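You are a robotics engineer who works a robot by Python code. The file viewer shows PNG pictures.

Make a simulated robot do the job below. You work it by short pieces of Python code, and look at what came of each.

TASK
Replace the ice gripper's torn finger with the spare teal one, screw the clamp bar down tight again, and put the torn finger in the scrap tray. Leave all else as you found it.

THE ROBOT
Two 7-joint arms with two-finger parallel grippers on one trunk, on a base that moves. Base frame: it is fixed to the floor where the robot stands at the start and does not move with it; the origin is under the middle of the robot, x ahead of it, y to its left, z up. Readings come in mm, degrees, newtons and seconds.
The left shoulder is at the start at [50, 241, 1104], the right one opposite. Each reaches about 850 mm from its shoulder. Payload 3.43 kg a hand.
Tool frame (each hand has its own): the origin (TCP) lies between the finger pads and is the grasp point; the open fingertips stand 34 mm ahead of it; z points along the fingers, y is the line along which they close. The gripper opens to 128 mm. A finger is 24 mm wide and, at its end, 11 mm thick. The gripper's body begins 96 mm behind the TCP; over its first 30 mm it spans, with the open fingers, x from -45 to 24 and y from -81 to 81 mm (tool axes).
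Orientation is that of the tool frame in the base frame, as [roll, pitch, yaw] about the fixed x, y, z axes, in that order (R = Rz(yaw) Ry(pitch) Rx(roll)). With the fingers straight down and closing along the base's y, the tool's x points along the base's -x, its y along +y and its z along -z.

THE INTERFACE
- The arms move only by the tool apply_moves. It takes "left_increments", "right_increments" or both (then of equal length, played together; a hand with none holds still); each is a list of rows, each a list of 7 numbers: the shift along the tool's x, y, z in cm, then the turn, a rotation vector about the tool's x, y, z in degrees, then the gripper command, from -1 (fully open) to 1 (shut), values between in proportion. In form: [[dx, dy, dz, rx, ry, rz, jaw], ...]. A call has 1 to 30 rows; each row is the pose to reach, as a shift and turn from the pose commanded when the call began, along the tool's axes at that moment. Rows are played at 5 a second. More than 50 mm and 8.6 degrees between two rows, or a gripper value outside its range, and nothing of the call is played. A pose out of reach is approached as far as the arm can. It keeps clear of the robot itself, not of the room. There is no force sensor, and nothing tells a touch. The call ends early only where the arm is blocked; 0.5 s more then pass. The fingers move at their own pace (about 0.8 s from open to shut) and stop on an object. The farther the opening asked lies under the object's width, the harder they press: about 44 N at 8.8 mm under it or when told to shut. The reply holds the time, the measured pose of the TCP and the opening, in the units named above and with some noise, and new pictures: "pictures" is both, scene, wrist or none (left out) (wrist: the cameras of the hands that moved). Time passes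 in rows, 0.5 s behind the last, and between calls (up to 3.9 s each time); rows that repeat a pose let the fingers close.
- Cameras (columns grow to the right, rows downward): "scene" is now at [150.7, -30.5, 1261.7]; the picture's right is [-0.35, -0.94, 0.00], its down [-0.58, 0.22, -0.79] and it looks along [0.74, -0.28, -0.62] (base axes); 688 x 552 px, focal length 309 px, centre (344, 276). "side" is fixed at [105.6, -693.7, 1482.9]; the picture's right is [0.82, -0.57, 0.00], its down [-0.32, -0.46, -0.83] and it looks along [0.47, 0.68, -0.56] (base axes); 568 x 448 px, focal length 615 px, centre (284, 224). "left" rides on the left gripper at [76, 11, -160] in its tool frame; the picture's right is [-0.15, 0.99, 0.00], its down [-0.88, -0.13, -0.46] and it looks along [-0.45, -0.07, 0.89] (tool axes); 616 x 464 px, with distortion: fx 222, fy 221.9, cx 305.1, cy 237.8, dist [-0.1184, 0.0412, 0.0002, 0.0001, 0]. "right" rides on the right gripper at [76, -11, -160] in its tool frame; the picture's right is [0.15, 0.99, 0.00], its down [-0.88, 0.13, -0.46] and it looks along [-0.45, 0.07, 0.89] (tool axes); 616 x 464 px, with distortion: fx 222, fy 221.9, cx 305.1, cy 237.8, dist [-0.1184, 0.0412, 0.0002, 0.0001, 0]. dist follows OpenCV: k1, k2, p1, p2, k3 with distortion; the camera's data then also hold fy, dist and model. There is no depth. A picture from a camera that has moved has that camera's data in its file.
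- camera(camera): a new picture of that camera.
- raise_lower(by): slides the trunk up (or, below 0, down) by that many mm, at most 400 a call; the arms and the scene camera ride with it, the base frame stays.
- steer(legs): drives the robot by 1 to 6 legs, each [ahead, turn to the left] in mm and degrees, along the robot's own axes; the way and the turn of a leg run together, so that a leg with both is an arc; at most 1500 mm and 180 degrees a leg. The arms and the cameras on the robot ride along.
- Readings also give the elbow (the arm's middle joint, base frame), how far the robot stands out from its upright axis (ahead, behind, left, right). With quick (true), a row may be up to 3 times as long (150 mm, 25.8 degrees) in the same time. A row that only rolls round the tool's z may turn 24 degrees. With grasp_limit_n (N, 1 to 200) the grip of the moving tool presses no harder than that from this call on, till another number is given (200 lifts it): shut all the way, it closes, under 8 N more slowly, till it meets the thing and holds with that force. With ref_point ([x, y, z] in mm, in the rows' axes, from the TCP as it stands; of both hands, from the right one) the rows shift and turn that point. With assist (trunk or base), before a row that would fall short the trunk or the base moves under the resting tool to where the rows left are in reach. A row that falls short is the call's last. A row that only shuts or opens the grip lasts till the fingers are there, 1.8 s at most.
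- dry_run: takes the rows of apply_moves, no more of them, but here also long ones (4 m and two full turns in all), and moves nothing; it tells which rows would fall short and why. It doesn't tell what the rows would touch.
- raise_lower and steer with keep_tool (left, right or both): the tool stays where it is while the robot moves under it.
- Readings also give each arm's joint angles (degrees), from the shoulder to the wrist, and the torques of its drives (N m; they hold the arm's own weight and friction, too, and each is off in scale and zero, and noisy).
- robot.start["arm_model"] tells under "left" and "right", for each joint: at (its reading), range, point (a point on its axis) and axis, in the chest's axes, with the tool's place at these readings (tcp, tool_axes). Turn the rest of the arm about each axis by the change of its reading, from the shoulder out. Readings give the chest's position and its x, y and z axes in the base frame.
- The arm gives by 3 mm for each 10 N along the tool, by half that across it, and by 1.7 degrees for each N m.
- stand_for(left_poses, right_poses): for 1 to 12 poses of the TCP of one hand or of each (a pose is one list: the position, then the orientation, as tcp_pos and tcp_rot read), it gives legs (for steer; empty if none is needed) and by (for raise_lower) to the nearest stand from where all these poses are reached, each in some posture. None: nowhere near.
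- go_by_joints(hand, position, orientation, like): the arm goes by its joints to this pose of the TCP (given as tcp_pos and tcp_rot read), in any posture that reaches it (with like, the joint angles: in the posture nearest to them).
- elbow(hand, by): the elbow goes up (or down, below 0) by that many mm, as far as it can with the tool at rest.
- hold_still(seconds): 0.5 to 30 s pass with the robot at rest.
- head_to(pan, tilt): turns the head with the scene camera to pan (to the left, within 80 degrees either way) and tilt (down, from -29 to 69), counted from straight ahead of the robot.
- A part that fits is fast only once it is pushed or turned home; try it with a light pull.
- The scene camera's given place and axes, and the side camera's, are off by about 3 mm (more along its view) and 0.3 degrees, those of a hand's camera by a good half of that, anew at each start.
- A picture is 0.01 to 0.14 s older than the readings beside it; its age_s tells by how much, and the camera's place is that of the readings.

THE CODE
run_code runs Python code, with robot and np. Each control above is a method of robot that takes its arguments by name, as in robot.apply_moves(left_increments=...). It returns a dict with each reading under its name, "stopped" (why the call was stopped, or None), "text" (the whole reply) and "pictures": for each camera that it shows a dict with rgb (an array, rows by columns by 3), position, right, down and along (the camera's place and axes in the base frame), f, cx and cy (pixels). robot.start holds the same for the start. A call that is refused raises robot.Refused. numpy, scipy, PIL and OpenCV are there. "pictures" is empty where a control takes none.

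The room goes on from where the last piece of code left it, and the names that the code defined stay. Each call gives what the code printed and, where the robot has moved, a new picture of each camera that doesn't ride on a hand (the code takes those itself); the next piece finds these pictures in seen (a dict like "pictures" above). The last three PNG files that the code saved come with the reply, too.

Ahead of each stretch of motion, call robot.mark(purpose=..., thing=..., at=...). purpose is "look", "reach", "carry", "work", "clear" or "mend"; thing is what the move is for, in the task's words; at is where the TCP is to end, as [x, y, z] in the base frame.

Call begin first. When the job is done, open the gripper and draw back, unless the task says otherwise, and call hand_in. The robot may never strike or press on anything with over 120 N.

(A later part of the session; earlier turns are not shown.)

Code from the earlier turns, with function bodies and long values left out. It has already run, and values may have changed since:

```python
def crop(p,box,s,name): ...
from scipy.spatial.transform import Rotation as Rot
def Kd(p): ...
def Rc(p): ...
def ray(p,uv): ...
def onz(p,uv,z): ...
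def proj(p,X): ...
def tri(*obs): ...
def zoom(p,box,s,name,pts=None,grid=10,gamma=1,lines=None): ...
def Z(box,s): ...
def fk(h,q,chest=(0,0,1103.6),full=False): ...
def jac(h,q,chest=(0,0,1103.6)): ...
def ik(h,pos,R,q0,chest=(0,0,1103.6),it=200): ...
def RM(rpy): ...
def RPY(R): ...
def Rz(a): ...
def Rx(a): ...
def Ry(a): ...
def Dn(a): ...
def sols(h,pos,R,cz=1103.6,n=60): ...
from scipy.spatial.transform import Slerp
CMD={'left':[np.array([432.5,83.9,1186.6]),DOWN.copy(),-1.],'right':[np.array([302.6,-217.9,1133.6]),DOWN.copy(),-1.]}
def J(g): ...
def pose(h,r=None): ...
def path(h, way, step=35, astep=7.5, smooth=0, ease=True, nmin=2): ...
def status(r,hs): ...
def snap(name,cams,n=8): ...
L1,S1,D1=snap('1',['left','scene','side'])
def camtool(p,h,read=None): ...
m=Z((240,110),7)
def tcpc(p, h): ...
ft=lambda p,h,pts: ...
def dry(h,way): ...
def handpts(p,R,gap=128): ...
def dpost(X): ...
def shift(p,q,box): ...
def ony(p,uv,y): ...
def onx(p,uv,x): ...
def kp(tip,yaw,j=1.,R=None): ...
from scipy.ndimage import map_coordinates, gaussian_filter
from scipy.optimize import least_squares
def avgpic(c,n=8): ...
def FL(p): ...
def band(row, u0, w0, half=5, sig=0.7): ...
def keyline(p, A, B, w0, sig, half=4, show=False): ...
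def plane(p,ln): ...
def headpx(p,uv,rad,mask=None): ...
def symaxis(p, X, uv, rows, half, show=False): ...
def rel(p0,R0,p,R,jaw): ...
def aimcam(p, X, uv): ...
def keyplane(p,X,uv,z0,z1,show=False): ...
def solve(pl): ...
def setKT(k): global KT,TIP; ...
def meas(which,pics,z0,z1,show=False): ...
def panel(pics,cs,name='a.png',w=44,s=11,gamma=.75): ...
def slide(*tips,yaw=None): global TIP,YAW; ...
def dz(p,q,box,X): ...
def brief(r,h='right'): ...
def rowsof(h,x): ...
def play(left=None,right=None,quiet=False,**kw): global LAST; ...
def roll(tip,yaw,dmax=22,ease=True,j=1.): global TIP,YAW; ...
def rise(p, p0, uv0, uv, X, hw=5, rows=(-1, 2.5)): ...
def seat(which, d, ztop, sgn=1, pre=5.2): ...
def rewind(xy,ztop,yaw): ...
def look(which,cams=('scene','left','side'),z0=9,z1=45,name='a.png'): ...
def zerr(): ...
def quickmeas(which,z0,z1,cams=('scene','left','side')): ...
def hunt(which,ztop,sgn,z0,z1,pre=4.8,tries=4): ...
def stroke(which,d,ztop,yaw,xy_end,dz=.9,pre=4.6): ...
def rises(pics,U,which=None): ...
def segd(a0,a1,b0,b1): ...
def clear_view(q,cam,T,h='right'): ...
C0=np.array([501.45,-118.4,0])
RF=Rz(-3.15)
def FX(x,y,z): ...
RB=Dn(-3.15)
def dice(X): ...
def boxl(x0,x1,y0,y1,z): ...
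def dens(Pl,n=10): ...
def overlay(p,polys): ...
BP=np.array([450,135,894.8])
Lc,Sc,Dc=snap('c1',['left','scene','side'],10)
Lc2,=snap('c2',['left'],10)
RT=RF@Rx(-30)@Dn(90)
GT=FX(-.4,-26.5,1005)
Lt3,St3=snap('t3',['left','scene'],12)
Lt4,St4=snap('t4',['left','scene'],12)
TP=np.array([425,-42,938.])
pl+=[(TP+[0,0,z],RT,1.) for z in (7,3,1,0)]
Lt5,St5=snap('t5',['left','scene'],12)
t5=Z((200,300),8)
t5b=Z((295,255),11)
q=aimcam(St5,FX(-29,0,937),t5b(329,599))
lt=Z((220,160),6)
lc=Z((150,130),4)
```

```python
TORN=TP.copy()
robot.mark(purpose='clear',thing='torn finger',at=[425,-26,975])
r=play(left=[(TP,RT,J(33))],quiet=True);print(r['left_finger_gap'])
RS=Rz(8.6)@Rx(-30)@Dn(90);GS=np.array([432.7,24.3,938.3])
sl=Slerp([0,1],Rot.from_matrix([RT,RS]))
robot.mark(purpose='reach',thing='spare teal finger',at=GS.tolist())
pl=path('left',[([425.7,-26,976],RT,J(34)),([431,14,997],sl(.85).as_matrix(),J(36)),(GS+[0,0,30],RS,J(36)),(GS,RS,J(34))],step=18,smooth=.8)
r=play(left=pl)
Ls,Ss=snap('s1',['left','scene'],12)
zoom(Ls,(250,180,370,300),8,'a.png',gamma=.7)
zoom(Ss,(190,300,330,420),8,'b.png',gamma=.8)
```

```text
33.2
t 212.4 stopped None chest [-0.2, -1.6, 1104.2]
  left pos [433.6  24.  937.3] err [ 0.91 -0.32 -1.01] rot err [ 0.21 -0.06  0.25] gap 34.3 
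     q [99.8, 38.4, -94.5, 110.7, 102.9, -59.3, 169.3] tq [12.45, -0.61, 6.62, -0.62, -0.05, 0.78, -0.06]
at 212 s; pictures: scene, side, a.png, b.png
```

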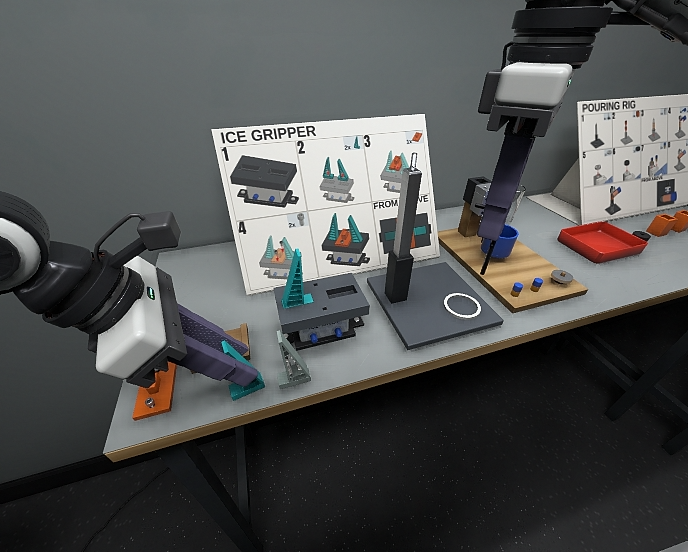

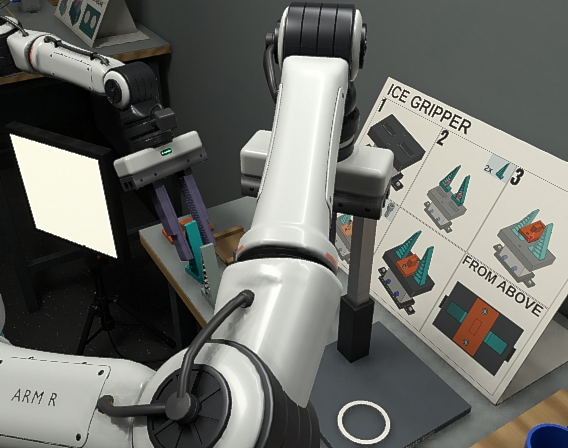

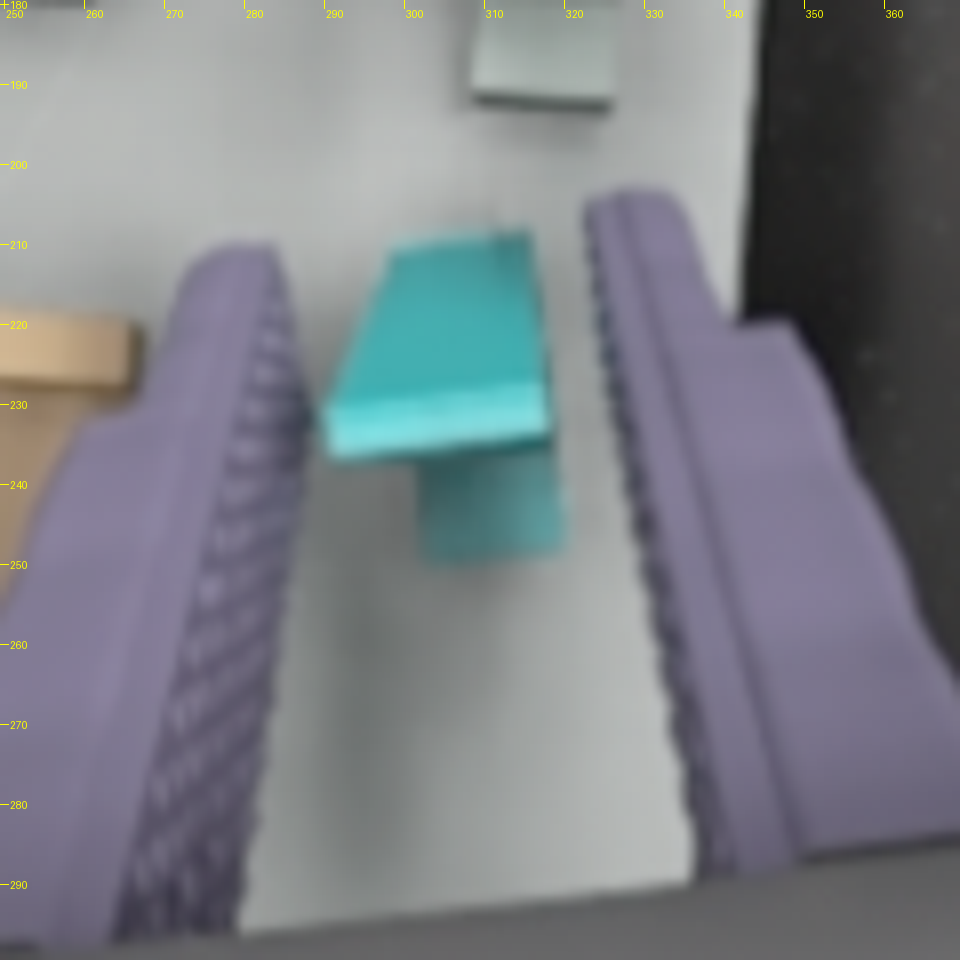

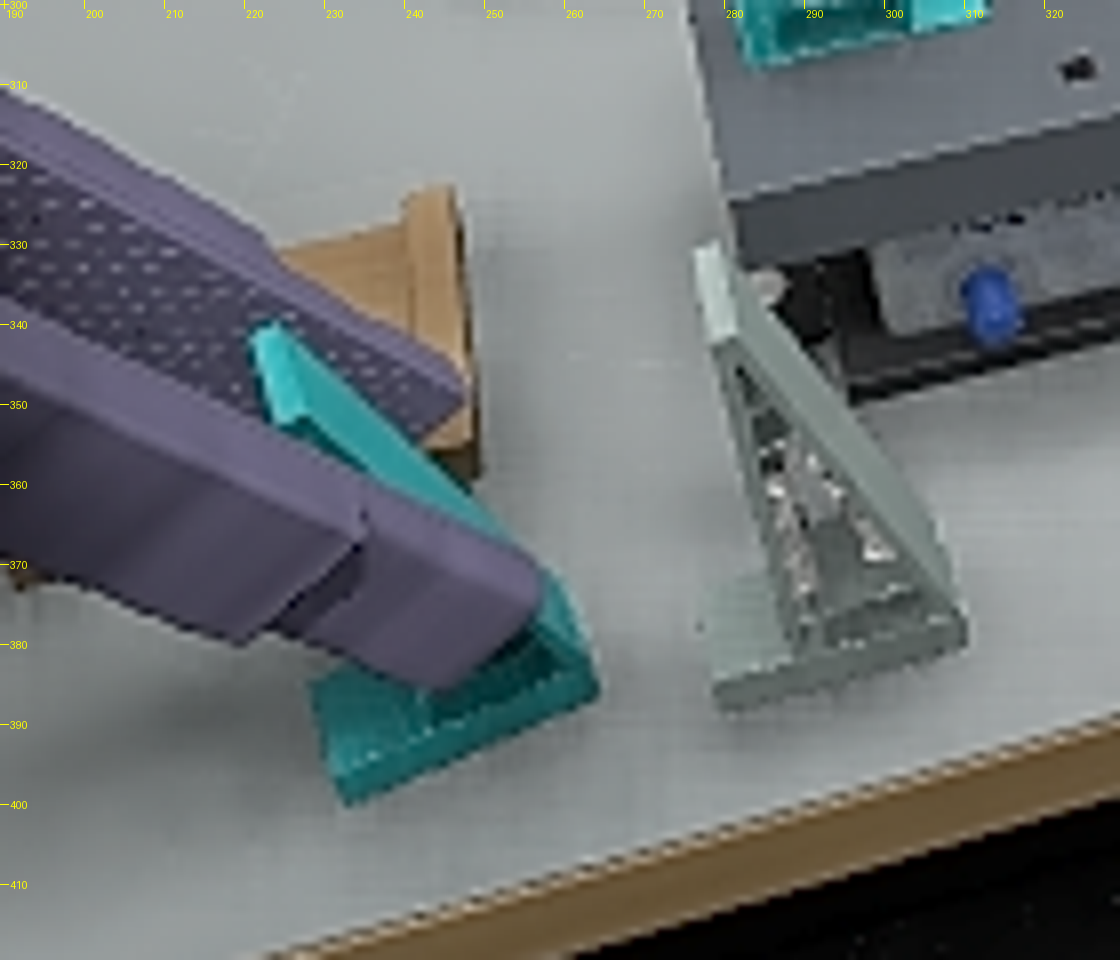

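```python
r=play(left=[(GS,RS,1.)],grasp_limit_n=30)
Ls2,=snap('s2',['left'],12)
PRE=FX(-.2,-25.7,1018)
robot.mark(purpose='carry',thing='spare teal finger',at=PRE.tolist())
pl=path('left',[(GS+[0,0,20],RS,1),([432.5,18,1040],RS,1),([434,-60,1052],sl(.3).as_matrix(),1),([440,-138,1046],RT,1),(PRE+[-2,0,18],RT,1),(PRE,RT,1)],step=27,smooth=.8)
print(len(pl),dry('left',[(p,R) for p,R,j in pl]),[round(dice(handpts(p,R,20))) for p,R,j in pl])
r=play(left=pl)
Ls3,Ss3=snap('s3',['left','scene'],12)
zoom(Ls3,(250,180,370,300),8,'a.png',gamma=.7)
zoom(Ss3,(295,230,385,320),11,'b.png',gamma=.8)
```

```text
t 214.7 stopped None chest [-0.2, -1.6, 1104.2]
  left pos [433.6  24.  937.2] err [ 0.91 -0.32 -1.11] rot err [ 0.21 -0.06  0.25] gap 19.3 
     q [99.8, 38.4, -94.5, 110.7, 102.9, -59.4, 169.3] tq [12.51, -0.98, 6.98, -0.49, -0.04, 0.72, 0.0]
14 every row is in reach [71, 75, 81, 83, 71, 51, 38, 36, 33, 26, 6, 0, 10, 11]
t 217.9 stopped None chest [0.8, -1.0, 1103.0]
  left pos [ 502.7 -143.7 1019.3] err [2.88 0.32 1.27] rot err [-0.   -0.09  0.2 ] gap 19.1 
     q [103.0, 1.0, -87.2, 61.9, 115.8, -73.0, 147.8] tq [15.3, 1.05, 6.29, -0.51, 0.09, 0.66, 0.03]
at 218 s; pictures: scene, side, a.png, b.png
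```

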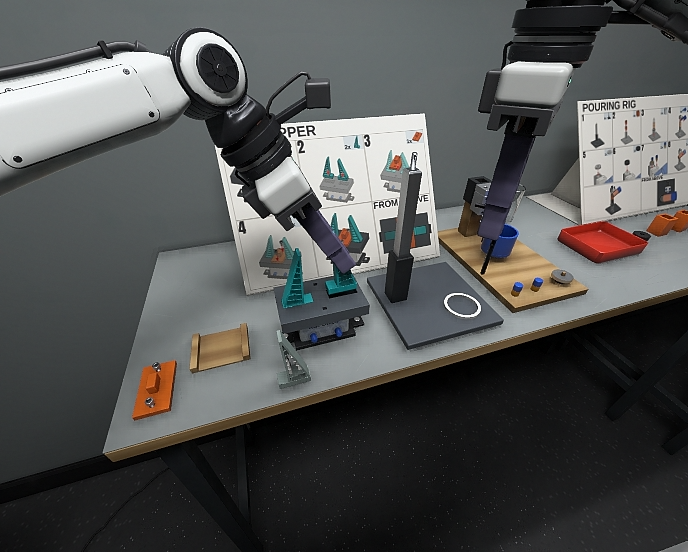

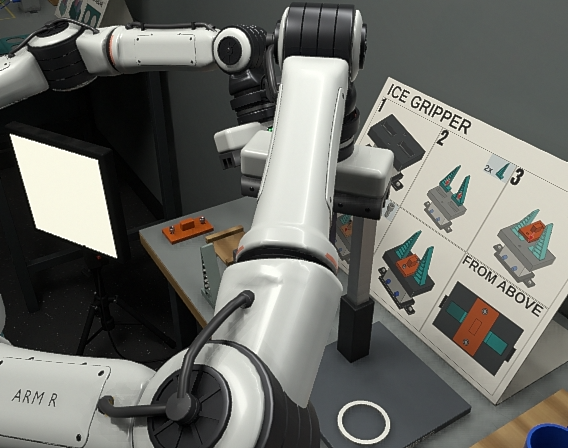

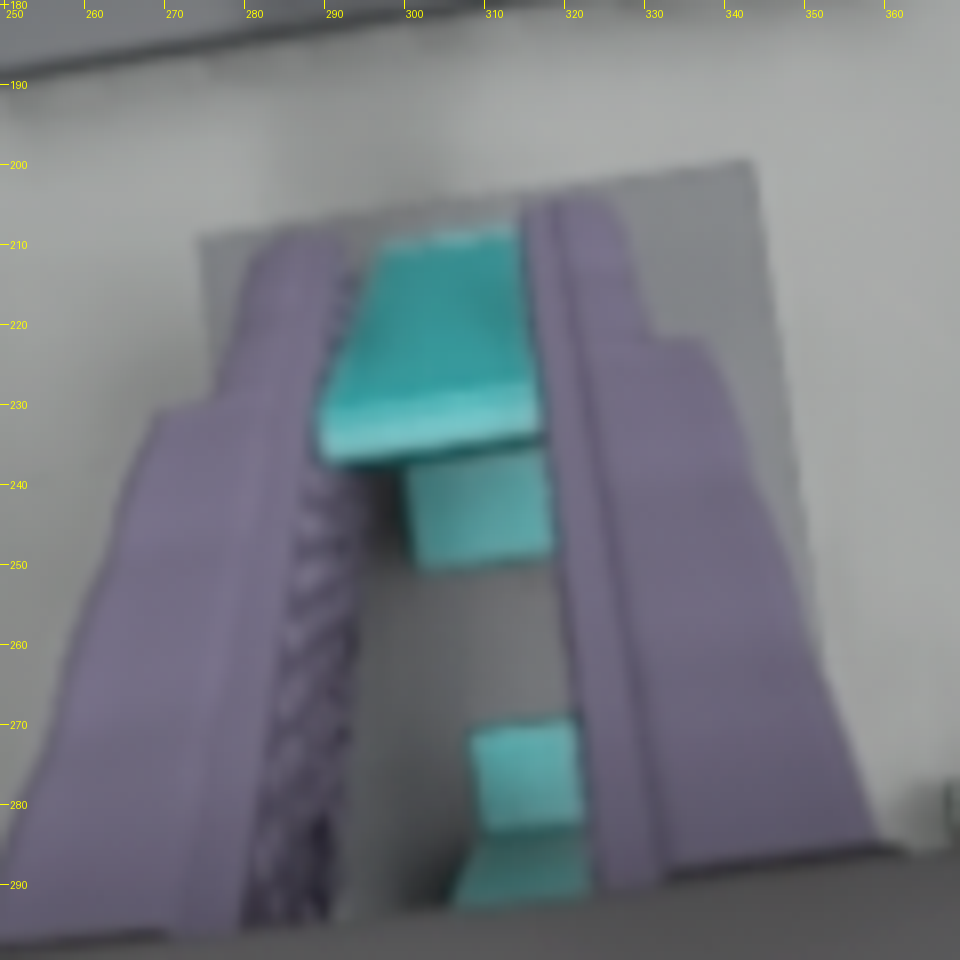

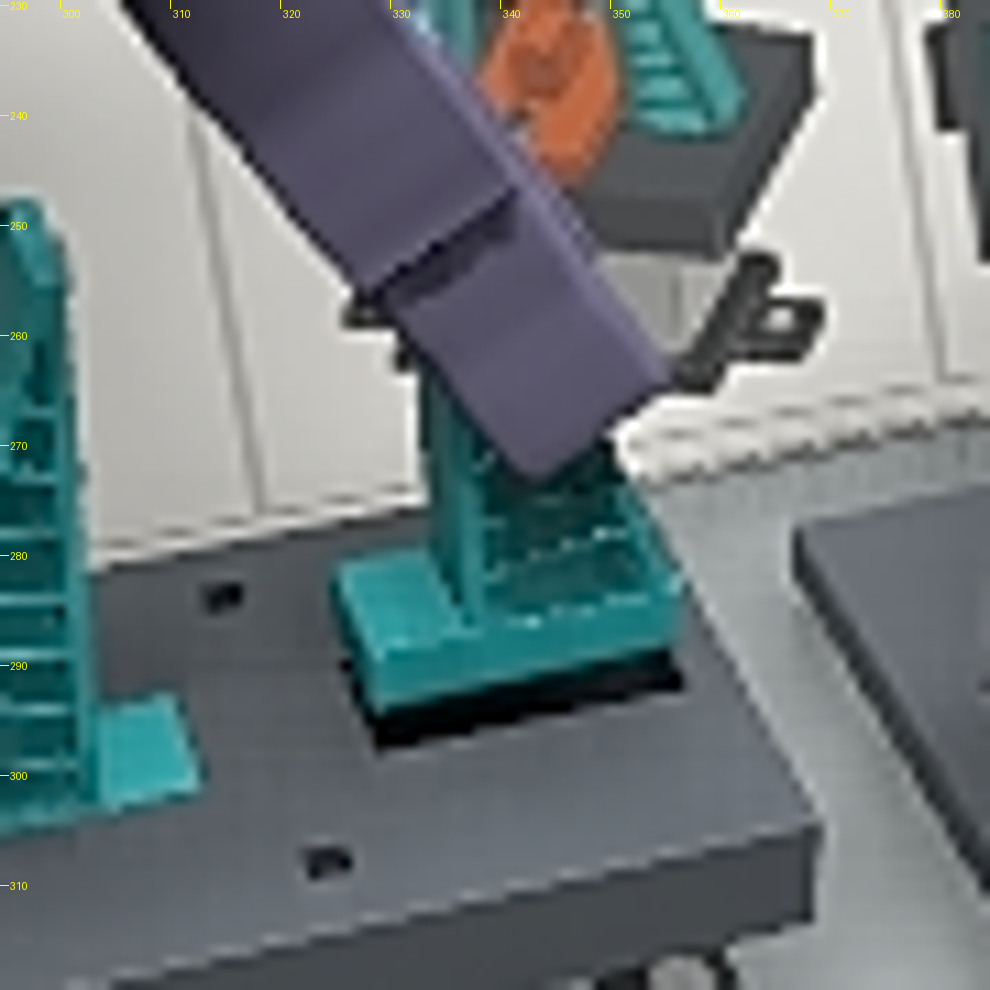

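```python
def tshift(p,q,uv,hw=6):
    box=(int(uv[0])-hw,int(uv[1])-hw,int(uv[0])+hw+1,int(uv[1])+hw+1);return shift(p,q,box)
def track(p,q,uv,guess,hw=6,ch=None):
    g=(lambda x:FL(x).mean(2)) if ch is None else (lambda x:FL(x)@np.array(ch,float))
    dv,du=np.mgrid[-hw:hw+1,-hw:hw+1];T=map_coordinates(g(p),[uv[1]+dv,uv[0]+du],order=3).ravel();G=g(q)
    def res(t):
        I=map_coordinates(G,[t[1]+dv,t[0]+du],order=1).ravel();A=np.c_[I,np.ones(len(I))];return A@np.linalg.lstsq(A,T,rcond=None)[0]-T
    s=least_squares(res,guess,diff_step=3e-4);return s.x,np.sqrt(np.mean(s.fun**2))/T.std()
def recam(p,Xs,uvs,rot=False):
    def mk(t):
        q=dict(p);q['position']=p['position']+t[:3]
        Q=Rz(t[3]) if rot else np.eye(3)
        for k in ('right','down','along'):q[k]=Q@p[k]
        return q
    s=least_squares(lambda t:np.r_[(proj(mk(t),Xs)-uvs).ravel(),t[3]*.01],np.zeros(4));return mk(s.x),s.x,s.fun
z8=Z((250,180),8)
FIX=[z8(157,233),z8(742,147),z8(447,747)]
XF=np.array([onz(Lt3,u,937) for u in FIX])
def spare_off(L_,guess):
    tr=[track(Lt3,L_,u,g,hw) for u,g,hw in zip(FIX,guess,(4,5,5))];print([(t[0].round(2),round(t[1],2)) for t in tr])
    q,t,f=recam(L_,XF,np.array([t[0] for t in tr]),True);print('cam',q['position']-Lt3['position'],t,f)
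    return q
q=spare_off(Ls3,[z8(197,236),z8(753,158),z8(470,730)])
h=q['position'][2]-Lt3['position'][2]
tipu=track(Lt3,Ls3,z8(400,455),z8(398,449),4);print(tipu,z8(400,455))
for nm,u0,u1,z in (('toe',z8(419,574),z8(415,571),937),('tip',z8(321,468),z8(319,462),1024),('heel',z8(440,243),z8(440,238),937)):
    print(nm,RF.T@(onz(q,u1,z+h)-onz(Lt3,u0,z)))
s11=Z((295,230),11)
qs=aimcam(Ss3,FX(-29,0,937),s11(328,862))
print('scene: low corners at x=-10+dx',[RF.T@(onz(qs,s11(*u),940)-C0) for u in ((377,715),(680,647))],'pocket',[RF.T@(onz(qs,s11(*u),937)-C0) for u in ((376,754),(688,688))])
zoom(Lt3,(290,225,330,260),24,'a.png',gamma=.7,grid=5);zoom(Ls3,(290,225,330,260),24,'b.png',gamma=.7,grid=5)
```

```text
[(array([274.29, 209.27]), np.float64(0.08)), (array([343.61, 199.12]), np.float64(0.09)), (array([308.43, 270.15]), np.float64(0.12))]
cam [ 2.48  0.99 13.99] [ 0.38  2.39  0.79 -0.02] [-0.08 -0.08 -0.02  0.09  0.09 -0.02 -0.  ]
(array([299.03, 235.65]), np.float64(0.12489544154172022)) (299.5, 236.375)
toe [ 3.4   0.85 13.99]
tip [ 2.87  0.71 13.99]
heel [ 2.92  0.6  13.99]
scene: low corners at x=-10+dx [array([ -5.43, -13.33, 940.  ]), array([ -4.47, -58.96, 940.  ])] pocket [array([-10.06, -11.83, 937.  ]), array([-10.09, -58.31, 937.  ])]
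at 218 s; pictures: a.png, b.png
```

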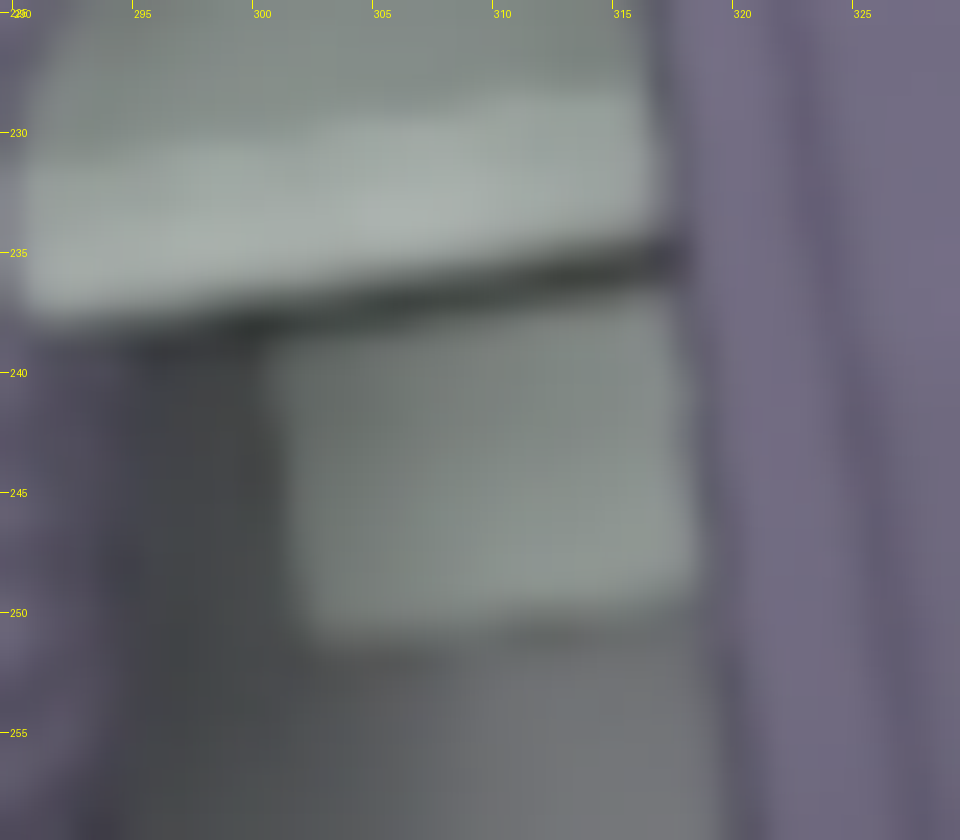

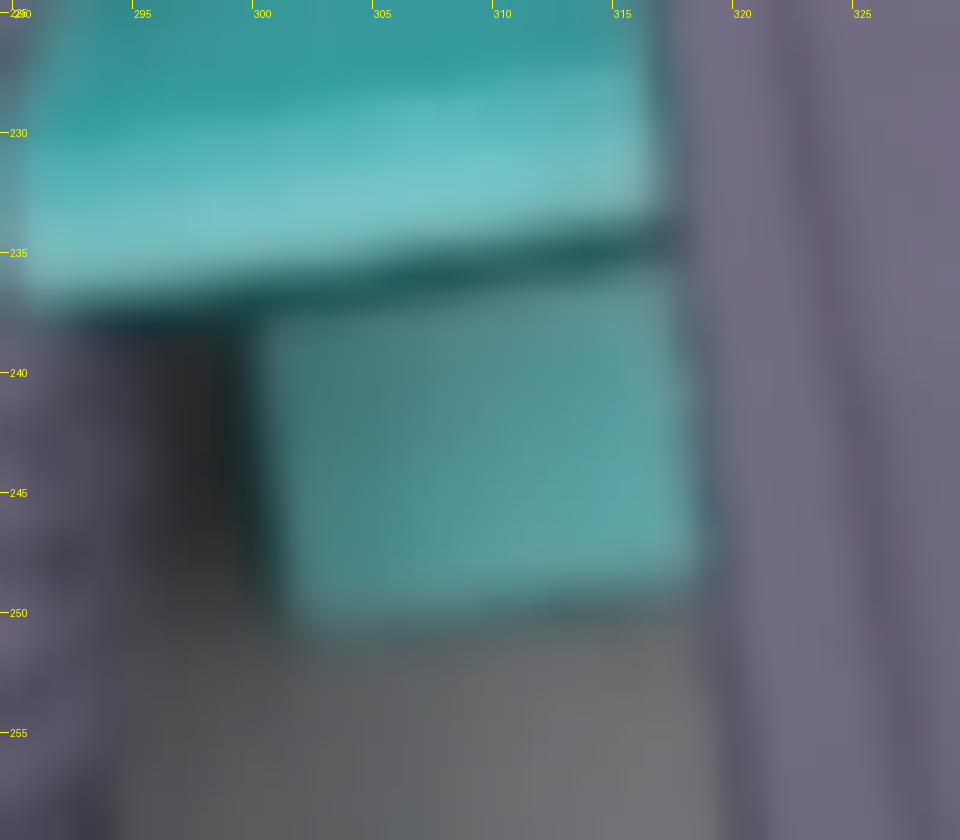

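```python
P1=PRE+RF@[-2.9,-.25,-2.8]
robot.mark(purpose='carry',thing='spare teal finger',at=FX(-.4,-26,1005).tolist())
r=play(left=[(PRE+RF@[-1.8,-.2,-1],RT,1.),(P1,RT,1.)])
def spare_look(name,zguess):
    L_,S_=snap(name,['left','scene'],12)
    q0=dict(Lt3);q0['position']=Lt3['position']+[0,0,zguess]
    q=spare_off(L_,proj(q0,XF));h=q['position'][2]-Lt3['position'][2]
    tu=track(Ls3,L_,z8(415,571),z8(415,571),4)[0]
    o=np.mean([RF.T@(onz(q,np.array(u1)+tu-z8(415,571),z+h)-onz(Lt3,u0,z)) for u0,u1,z in ((z8(419,574),z8(415,571),937),(z8(440,243),z8(440,238),937))],0)
    print('offset',o,'in hand',tu-z8(415,571))
    zoom(L_,(250,180,370,300),7,'a.png',gamma=.7);zoom(S_,(315,270,370,310),18,'b.png',gamma=.8,grid=5)
    return o
o=spare_look('s4',11)
```

```text
t 218.5 stopped None chest [0.8, -1.0, 1103.0]
  left pos [ 498.5 -142.9 1013.7] err [ 1.59  1.22 -1.48] rot err [-0.   -0.09  0.2 ] gap 19.1 
     q [102.8, 1.6, -87.5, 63.6, 115.4, -72.2, 148.7] tq [15.37, 0.99, 6.83, -0.47, 0.19, 0.63, -0.05]
[(array([270.08, 209.42]), np.float64(0.08)), (array([340.6 , 199.07]), np.float64(0.08)), (array([304.79, 271.18]), np.float64(0.17))]
cam [-1.45  0.11  9.63] [0.55 1.91 0.73 0.01] [-0.   -0.1  -0.07  0.05  0.07  0.05  0.  ]
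offset [-0.85 -0.02  9.63] in hand [-0.07 -0.32]
at 219 s; pictures: scene, side, a.png, b.png
```

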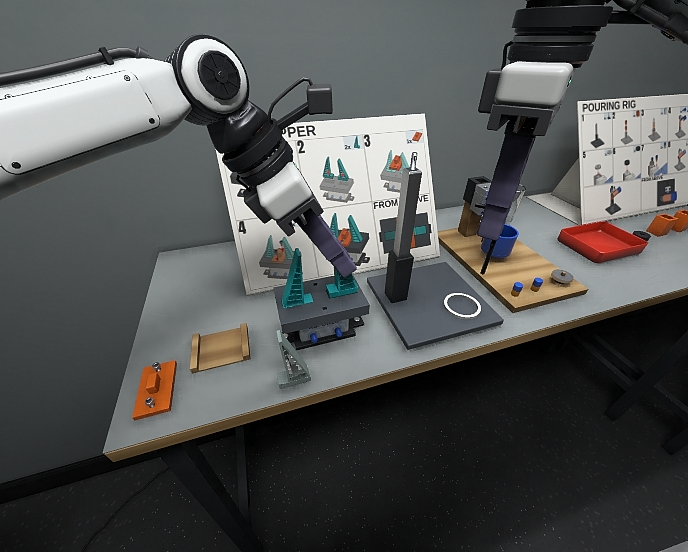

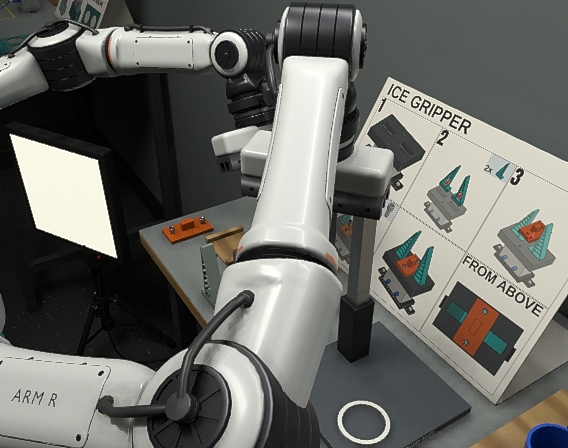

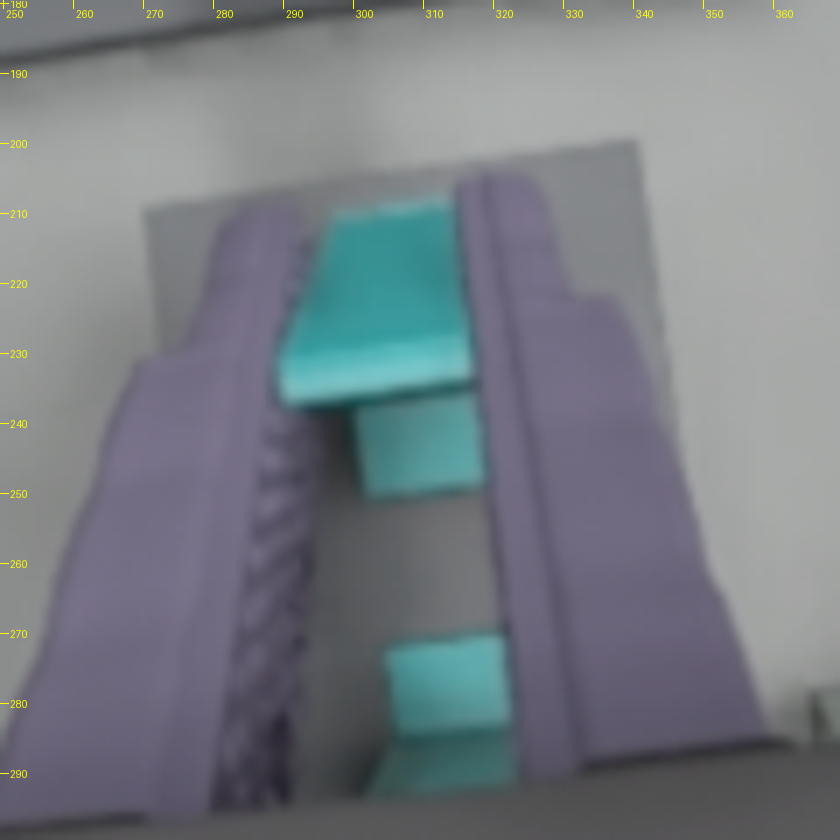

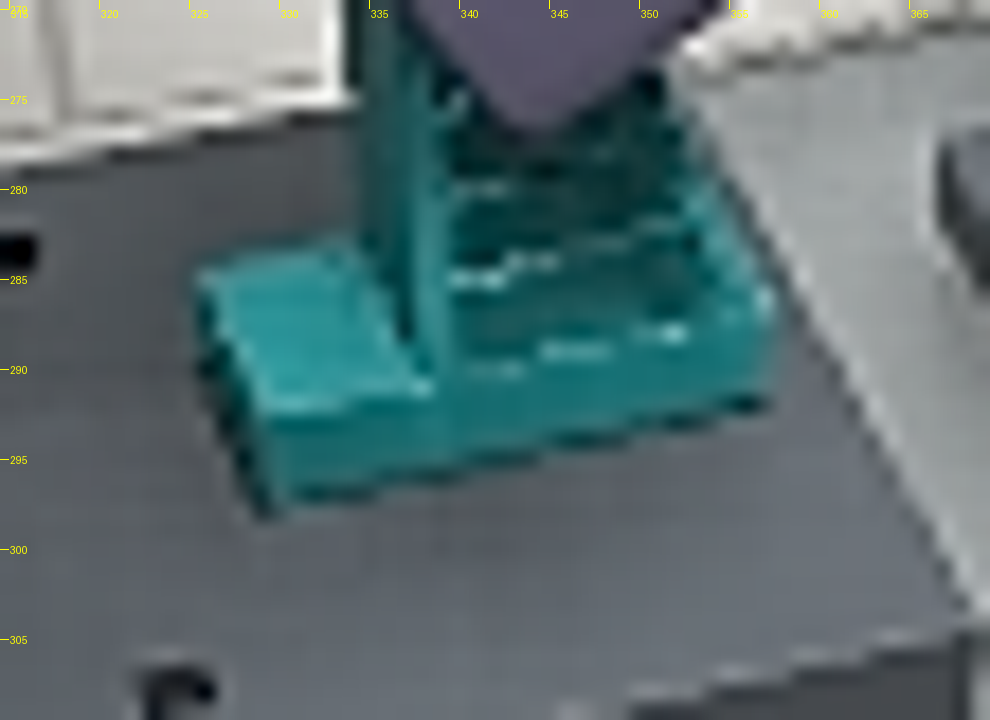

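```python
P2=P1+RF@[.55,.15,0]
r=play(left=[(P2+[0,0,z],RT,1.) for z in (-.3,-1.5,-3,-4.5)])
o=spare_look('s5',6)
```

```text
t 219.6 stopped None chest [0.9, -0.9, 1103.0]
  left pos [ 498.5 -143.7 1011.4] err [0.98 0.36 0.66] rot err [ 0.09 -0.18  0.15] gap 19.1 
     q [102.5, 1.4, -87.6, 63.6, 115.1, -72.0, 148.7] tq [14.83, -0.17, 6.56, -0.42, 0.49, 0.77, -0.02]
[(array([269.79, 208.89]), np.float64(0.06)), (array([341.26, 198.52]), np.float64(0.09)), (array([305.31, 271.74]), np.float64(0.14))]
cam [-1.01 -0.16  5.85] [-0.11  1.54 -0.65 -0.2 ] [ 0.03  0.07  0.04 -0.06 -0.07 -0.01 -0.  ]
offset [-0.26 -0.29  5.85] in hand [-0.07 -0.35]
at 220 s; pictures: scene, side, a.png, b.png
```

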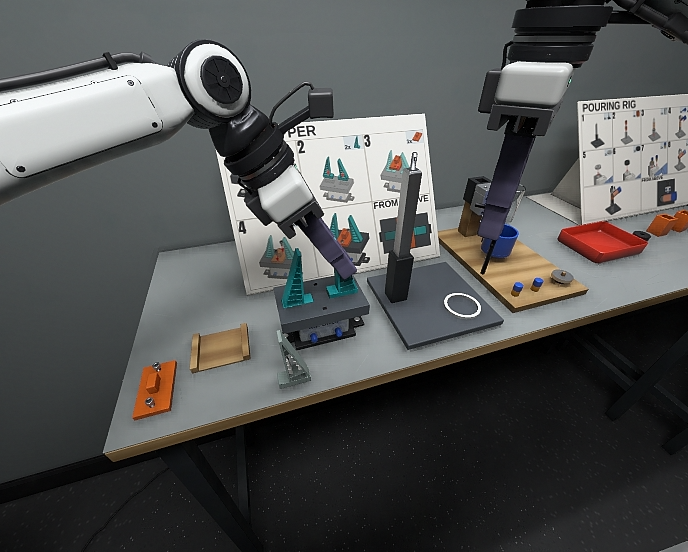

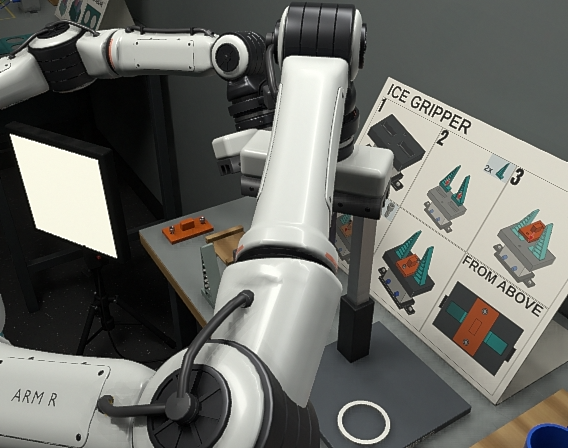

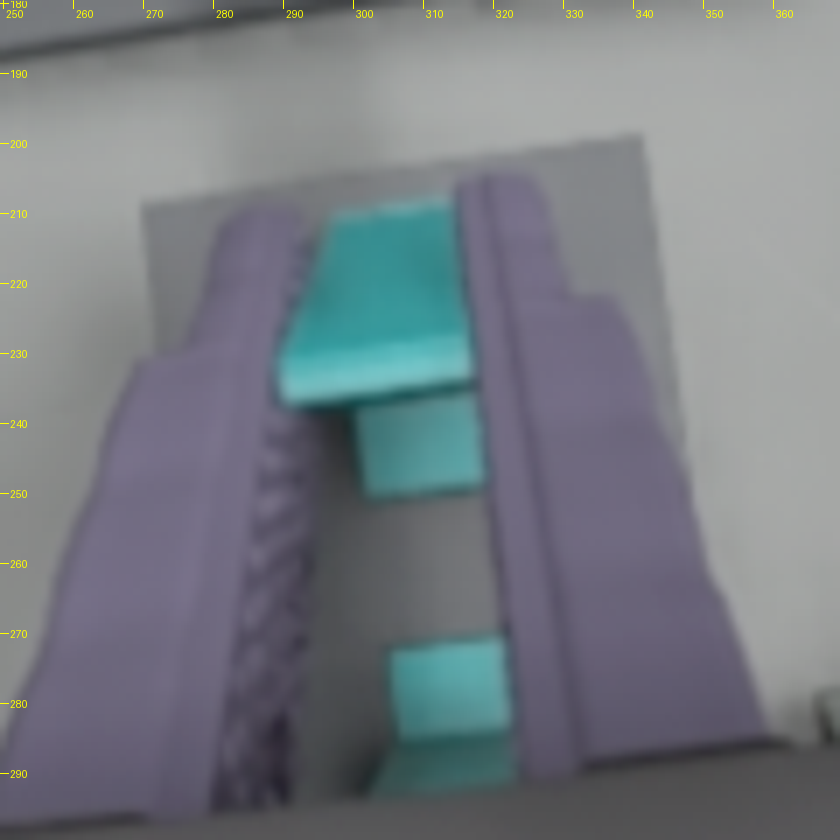

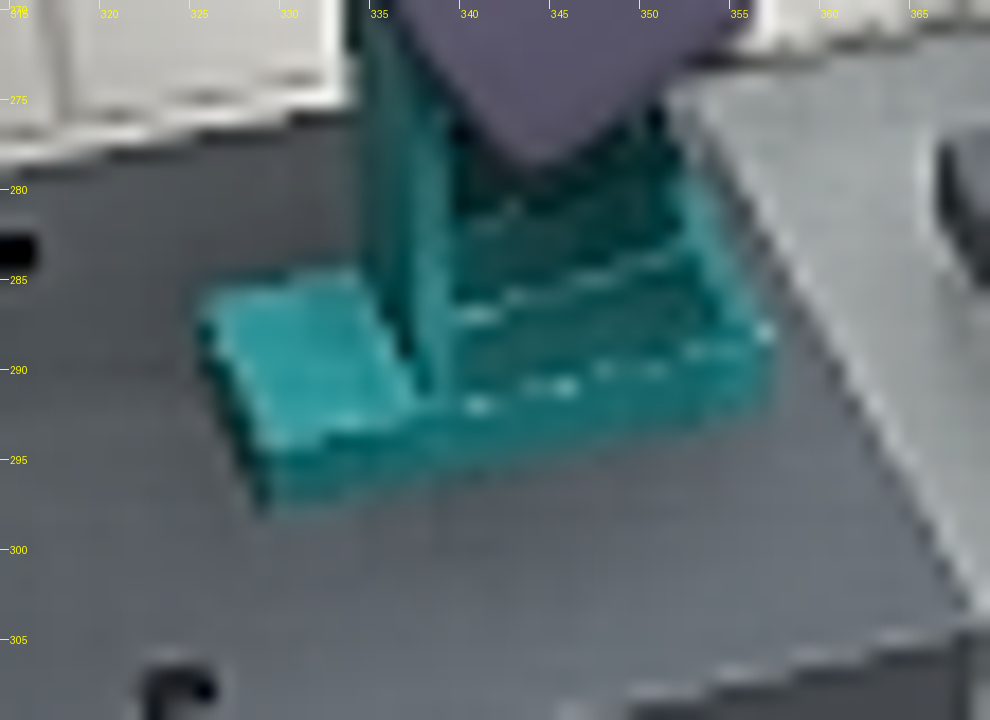

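```python
P3=CMD['left'][0]+RF@[.2,.3,0]
robot.mark(purpose='work',thing='spare teal finger',at=(P3-[0,0,9.7]).tolist())
r=play(left=[(P3+[0,0,z],RT,1.) for z in (-2.5,-5,-7,-8.5,-9.7)])
o=spare_look('s6',0)
```

```text
t 220.8 stopped None chest [0.6, -0.7, 1103.1]
  left pos [ 499.  -142.3 1003.6] err [1.27 1.5  2.6 ] rot err [-0.01 -0.26  0.2 ] gap 19.1 
     q [101.7, 1.7, -87.9, 64.3, 114.5, -71.2, 148.8] tq [12.33, -1.01, 5.05, 0.86, 0.34, 0.58, 0.04]
[(array([268.38, 207.85]), np.float64(0.06)), (array([341.87, 197.07]), np.float64(0.08)), (array([304.31, 272.65]), np.float64(0.09))]
cam [-1.75 -0.74 -1.64] [ 0.05  0.86 -0.74  0.11] [-0.14 -0.06  0.02  0.13  0.11 -0.07  0.  ]
offset [-0.51 -0.13 -1.64] in hand [ 0.03 -0.13]
at 221 s; pictures: scene, side, a.png, b.png
```

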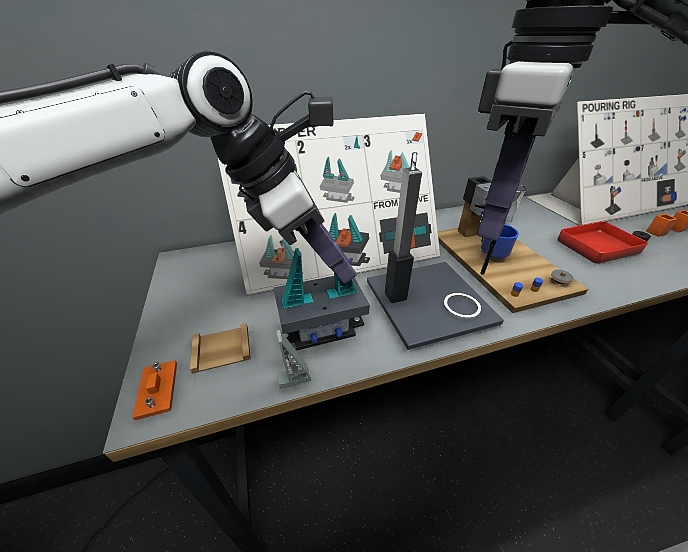

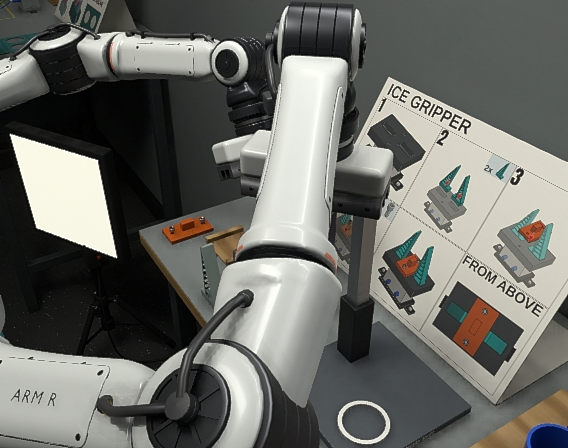

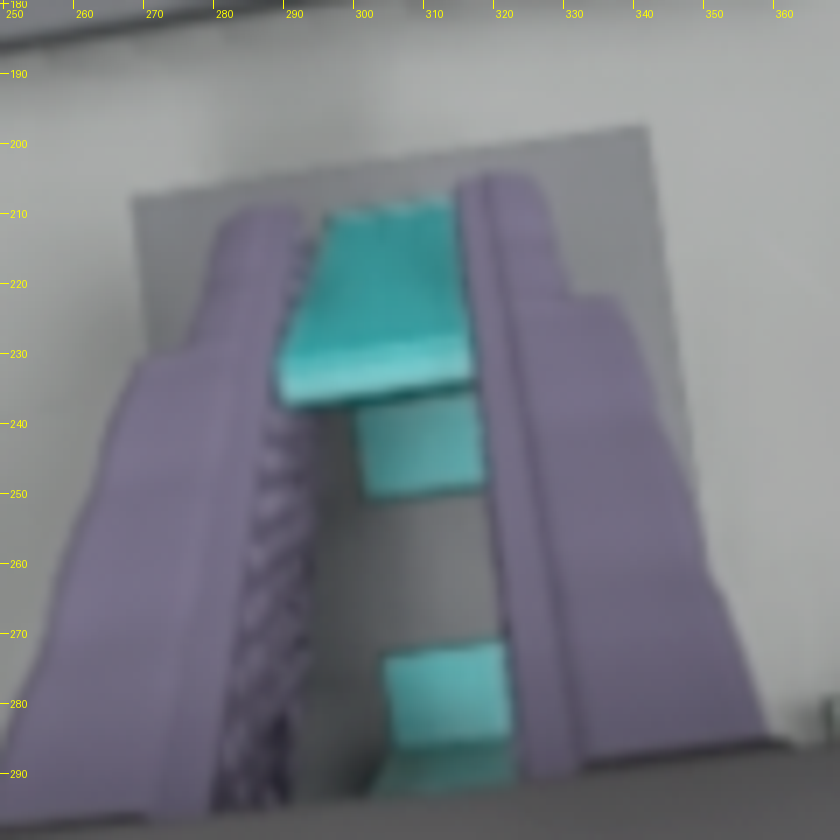

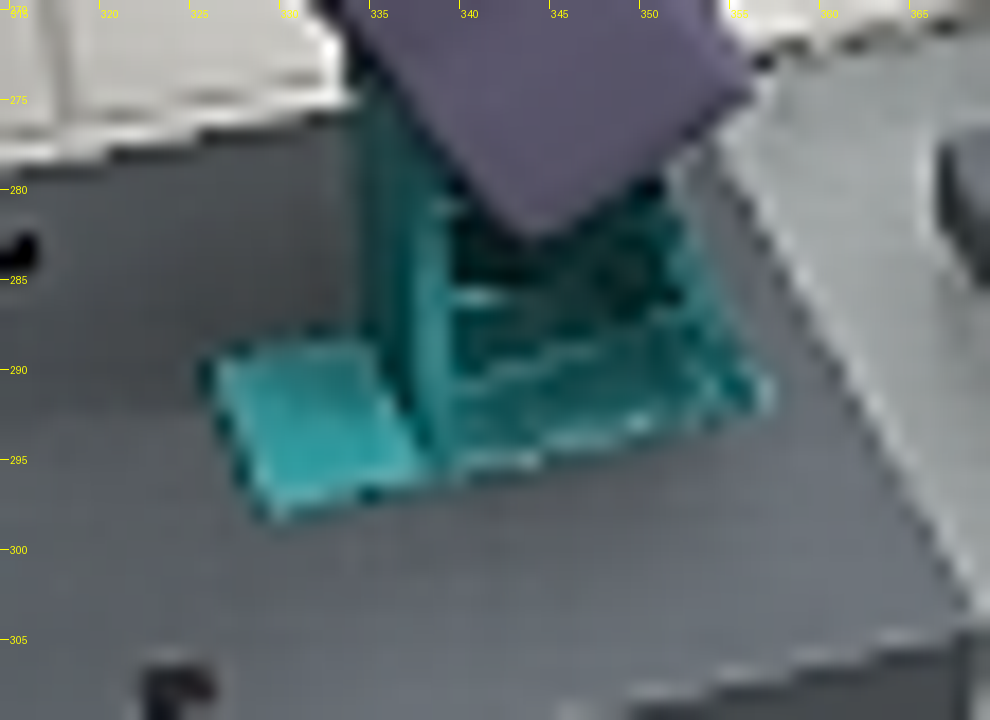

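```python
p0=CMD['left'][0].copy()
robot.mark(purpose='clear',thing='spare teal finger',at=FX(0,-14,1080).tolist())
r=play(left=[(p0+[0,0,2],RT,J(34))],quiet=True);print(r['left_finger_gap'])
r=play(left=path('left',[(FX(-.5,-24,1050),RT,J(36))],step=22,ease=False),quiet=True);print(r['left_finger_gap'])
Ls7,Ss7=snap('s7',['left','scene'],10)
sl=Slerp([0,1],Rot.from_matrix([RB,RT]))
robot.mark(purpose='reach',thing='clamp bar',at=BP.tolist())
pl=path('left',[(FX(0,-12,1080),RT,J(36)),([490,-10,1078],sl(.7).as_matrix(),J(44)),([462,100,1010],sl(.25).as_matrix(),J(55)),(BP+[0,-.5,45],RB,J(56)),(BP+[0,-.5,22],RB,J(56))],step=32,smooth=.9,ease=False)
pl+=[(BP+[0,-.5,z],RB,J(56)) for z in (11,4,1,0)]
r=play(left=pl)
Lc3,Sc3=snap('c3',['left','scene'],12)
print(shift(Lc2,Lc3,(290,200,325,290)))
zoom(Lc3,(220,170,390,300),6,'a.png');zoom(Sc3,(265,230,385,340),9,'b.png',gamma=.8);zoom(Ls7,(240,190,380,300),7,'c.png',gamma=.8)
```

```text
34.5
38.3
t 226.8 stopped None chest [0.9, -1.0, 1103.3]
  left pos [450.4 135.3 894.4] err [ 0.45  0.76 -0.42] rot err [0.11 0.09 0.05] gap 56.1 
     q [94.7, 35.0, -91.0, 102.1, 94.1, -90.9, 63.9] tq [13.38, 0.18, 6.8, -0.43, -0.11, 0.11, -0.06]
(array([-0.36, -0.5 ]), 0.974)
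at 227 s; pictures: scene, side, a.png, b.png, c.png
```

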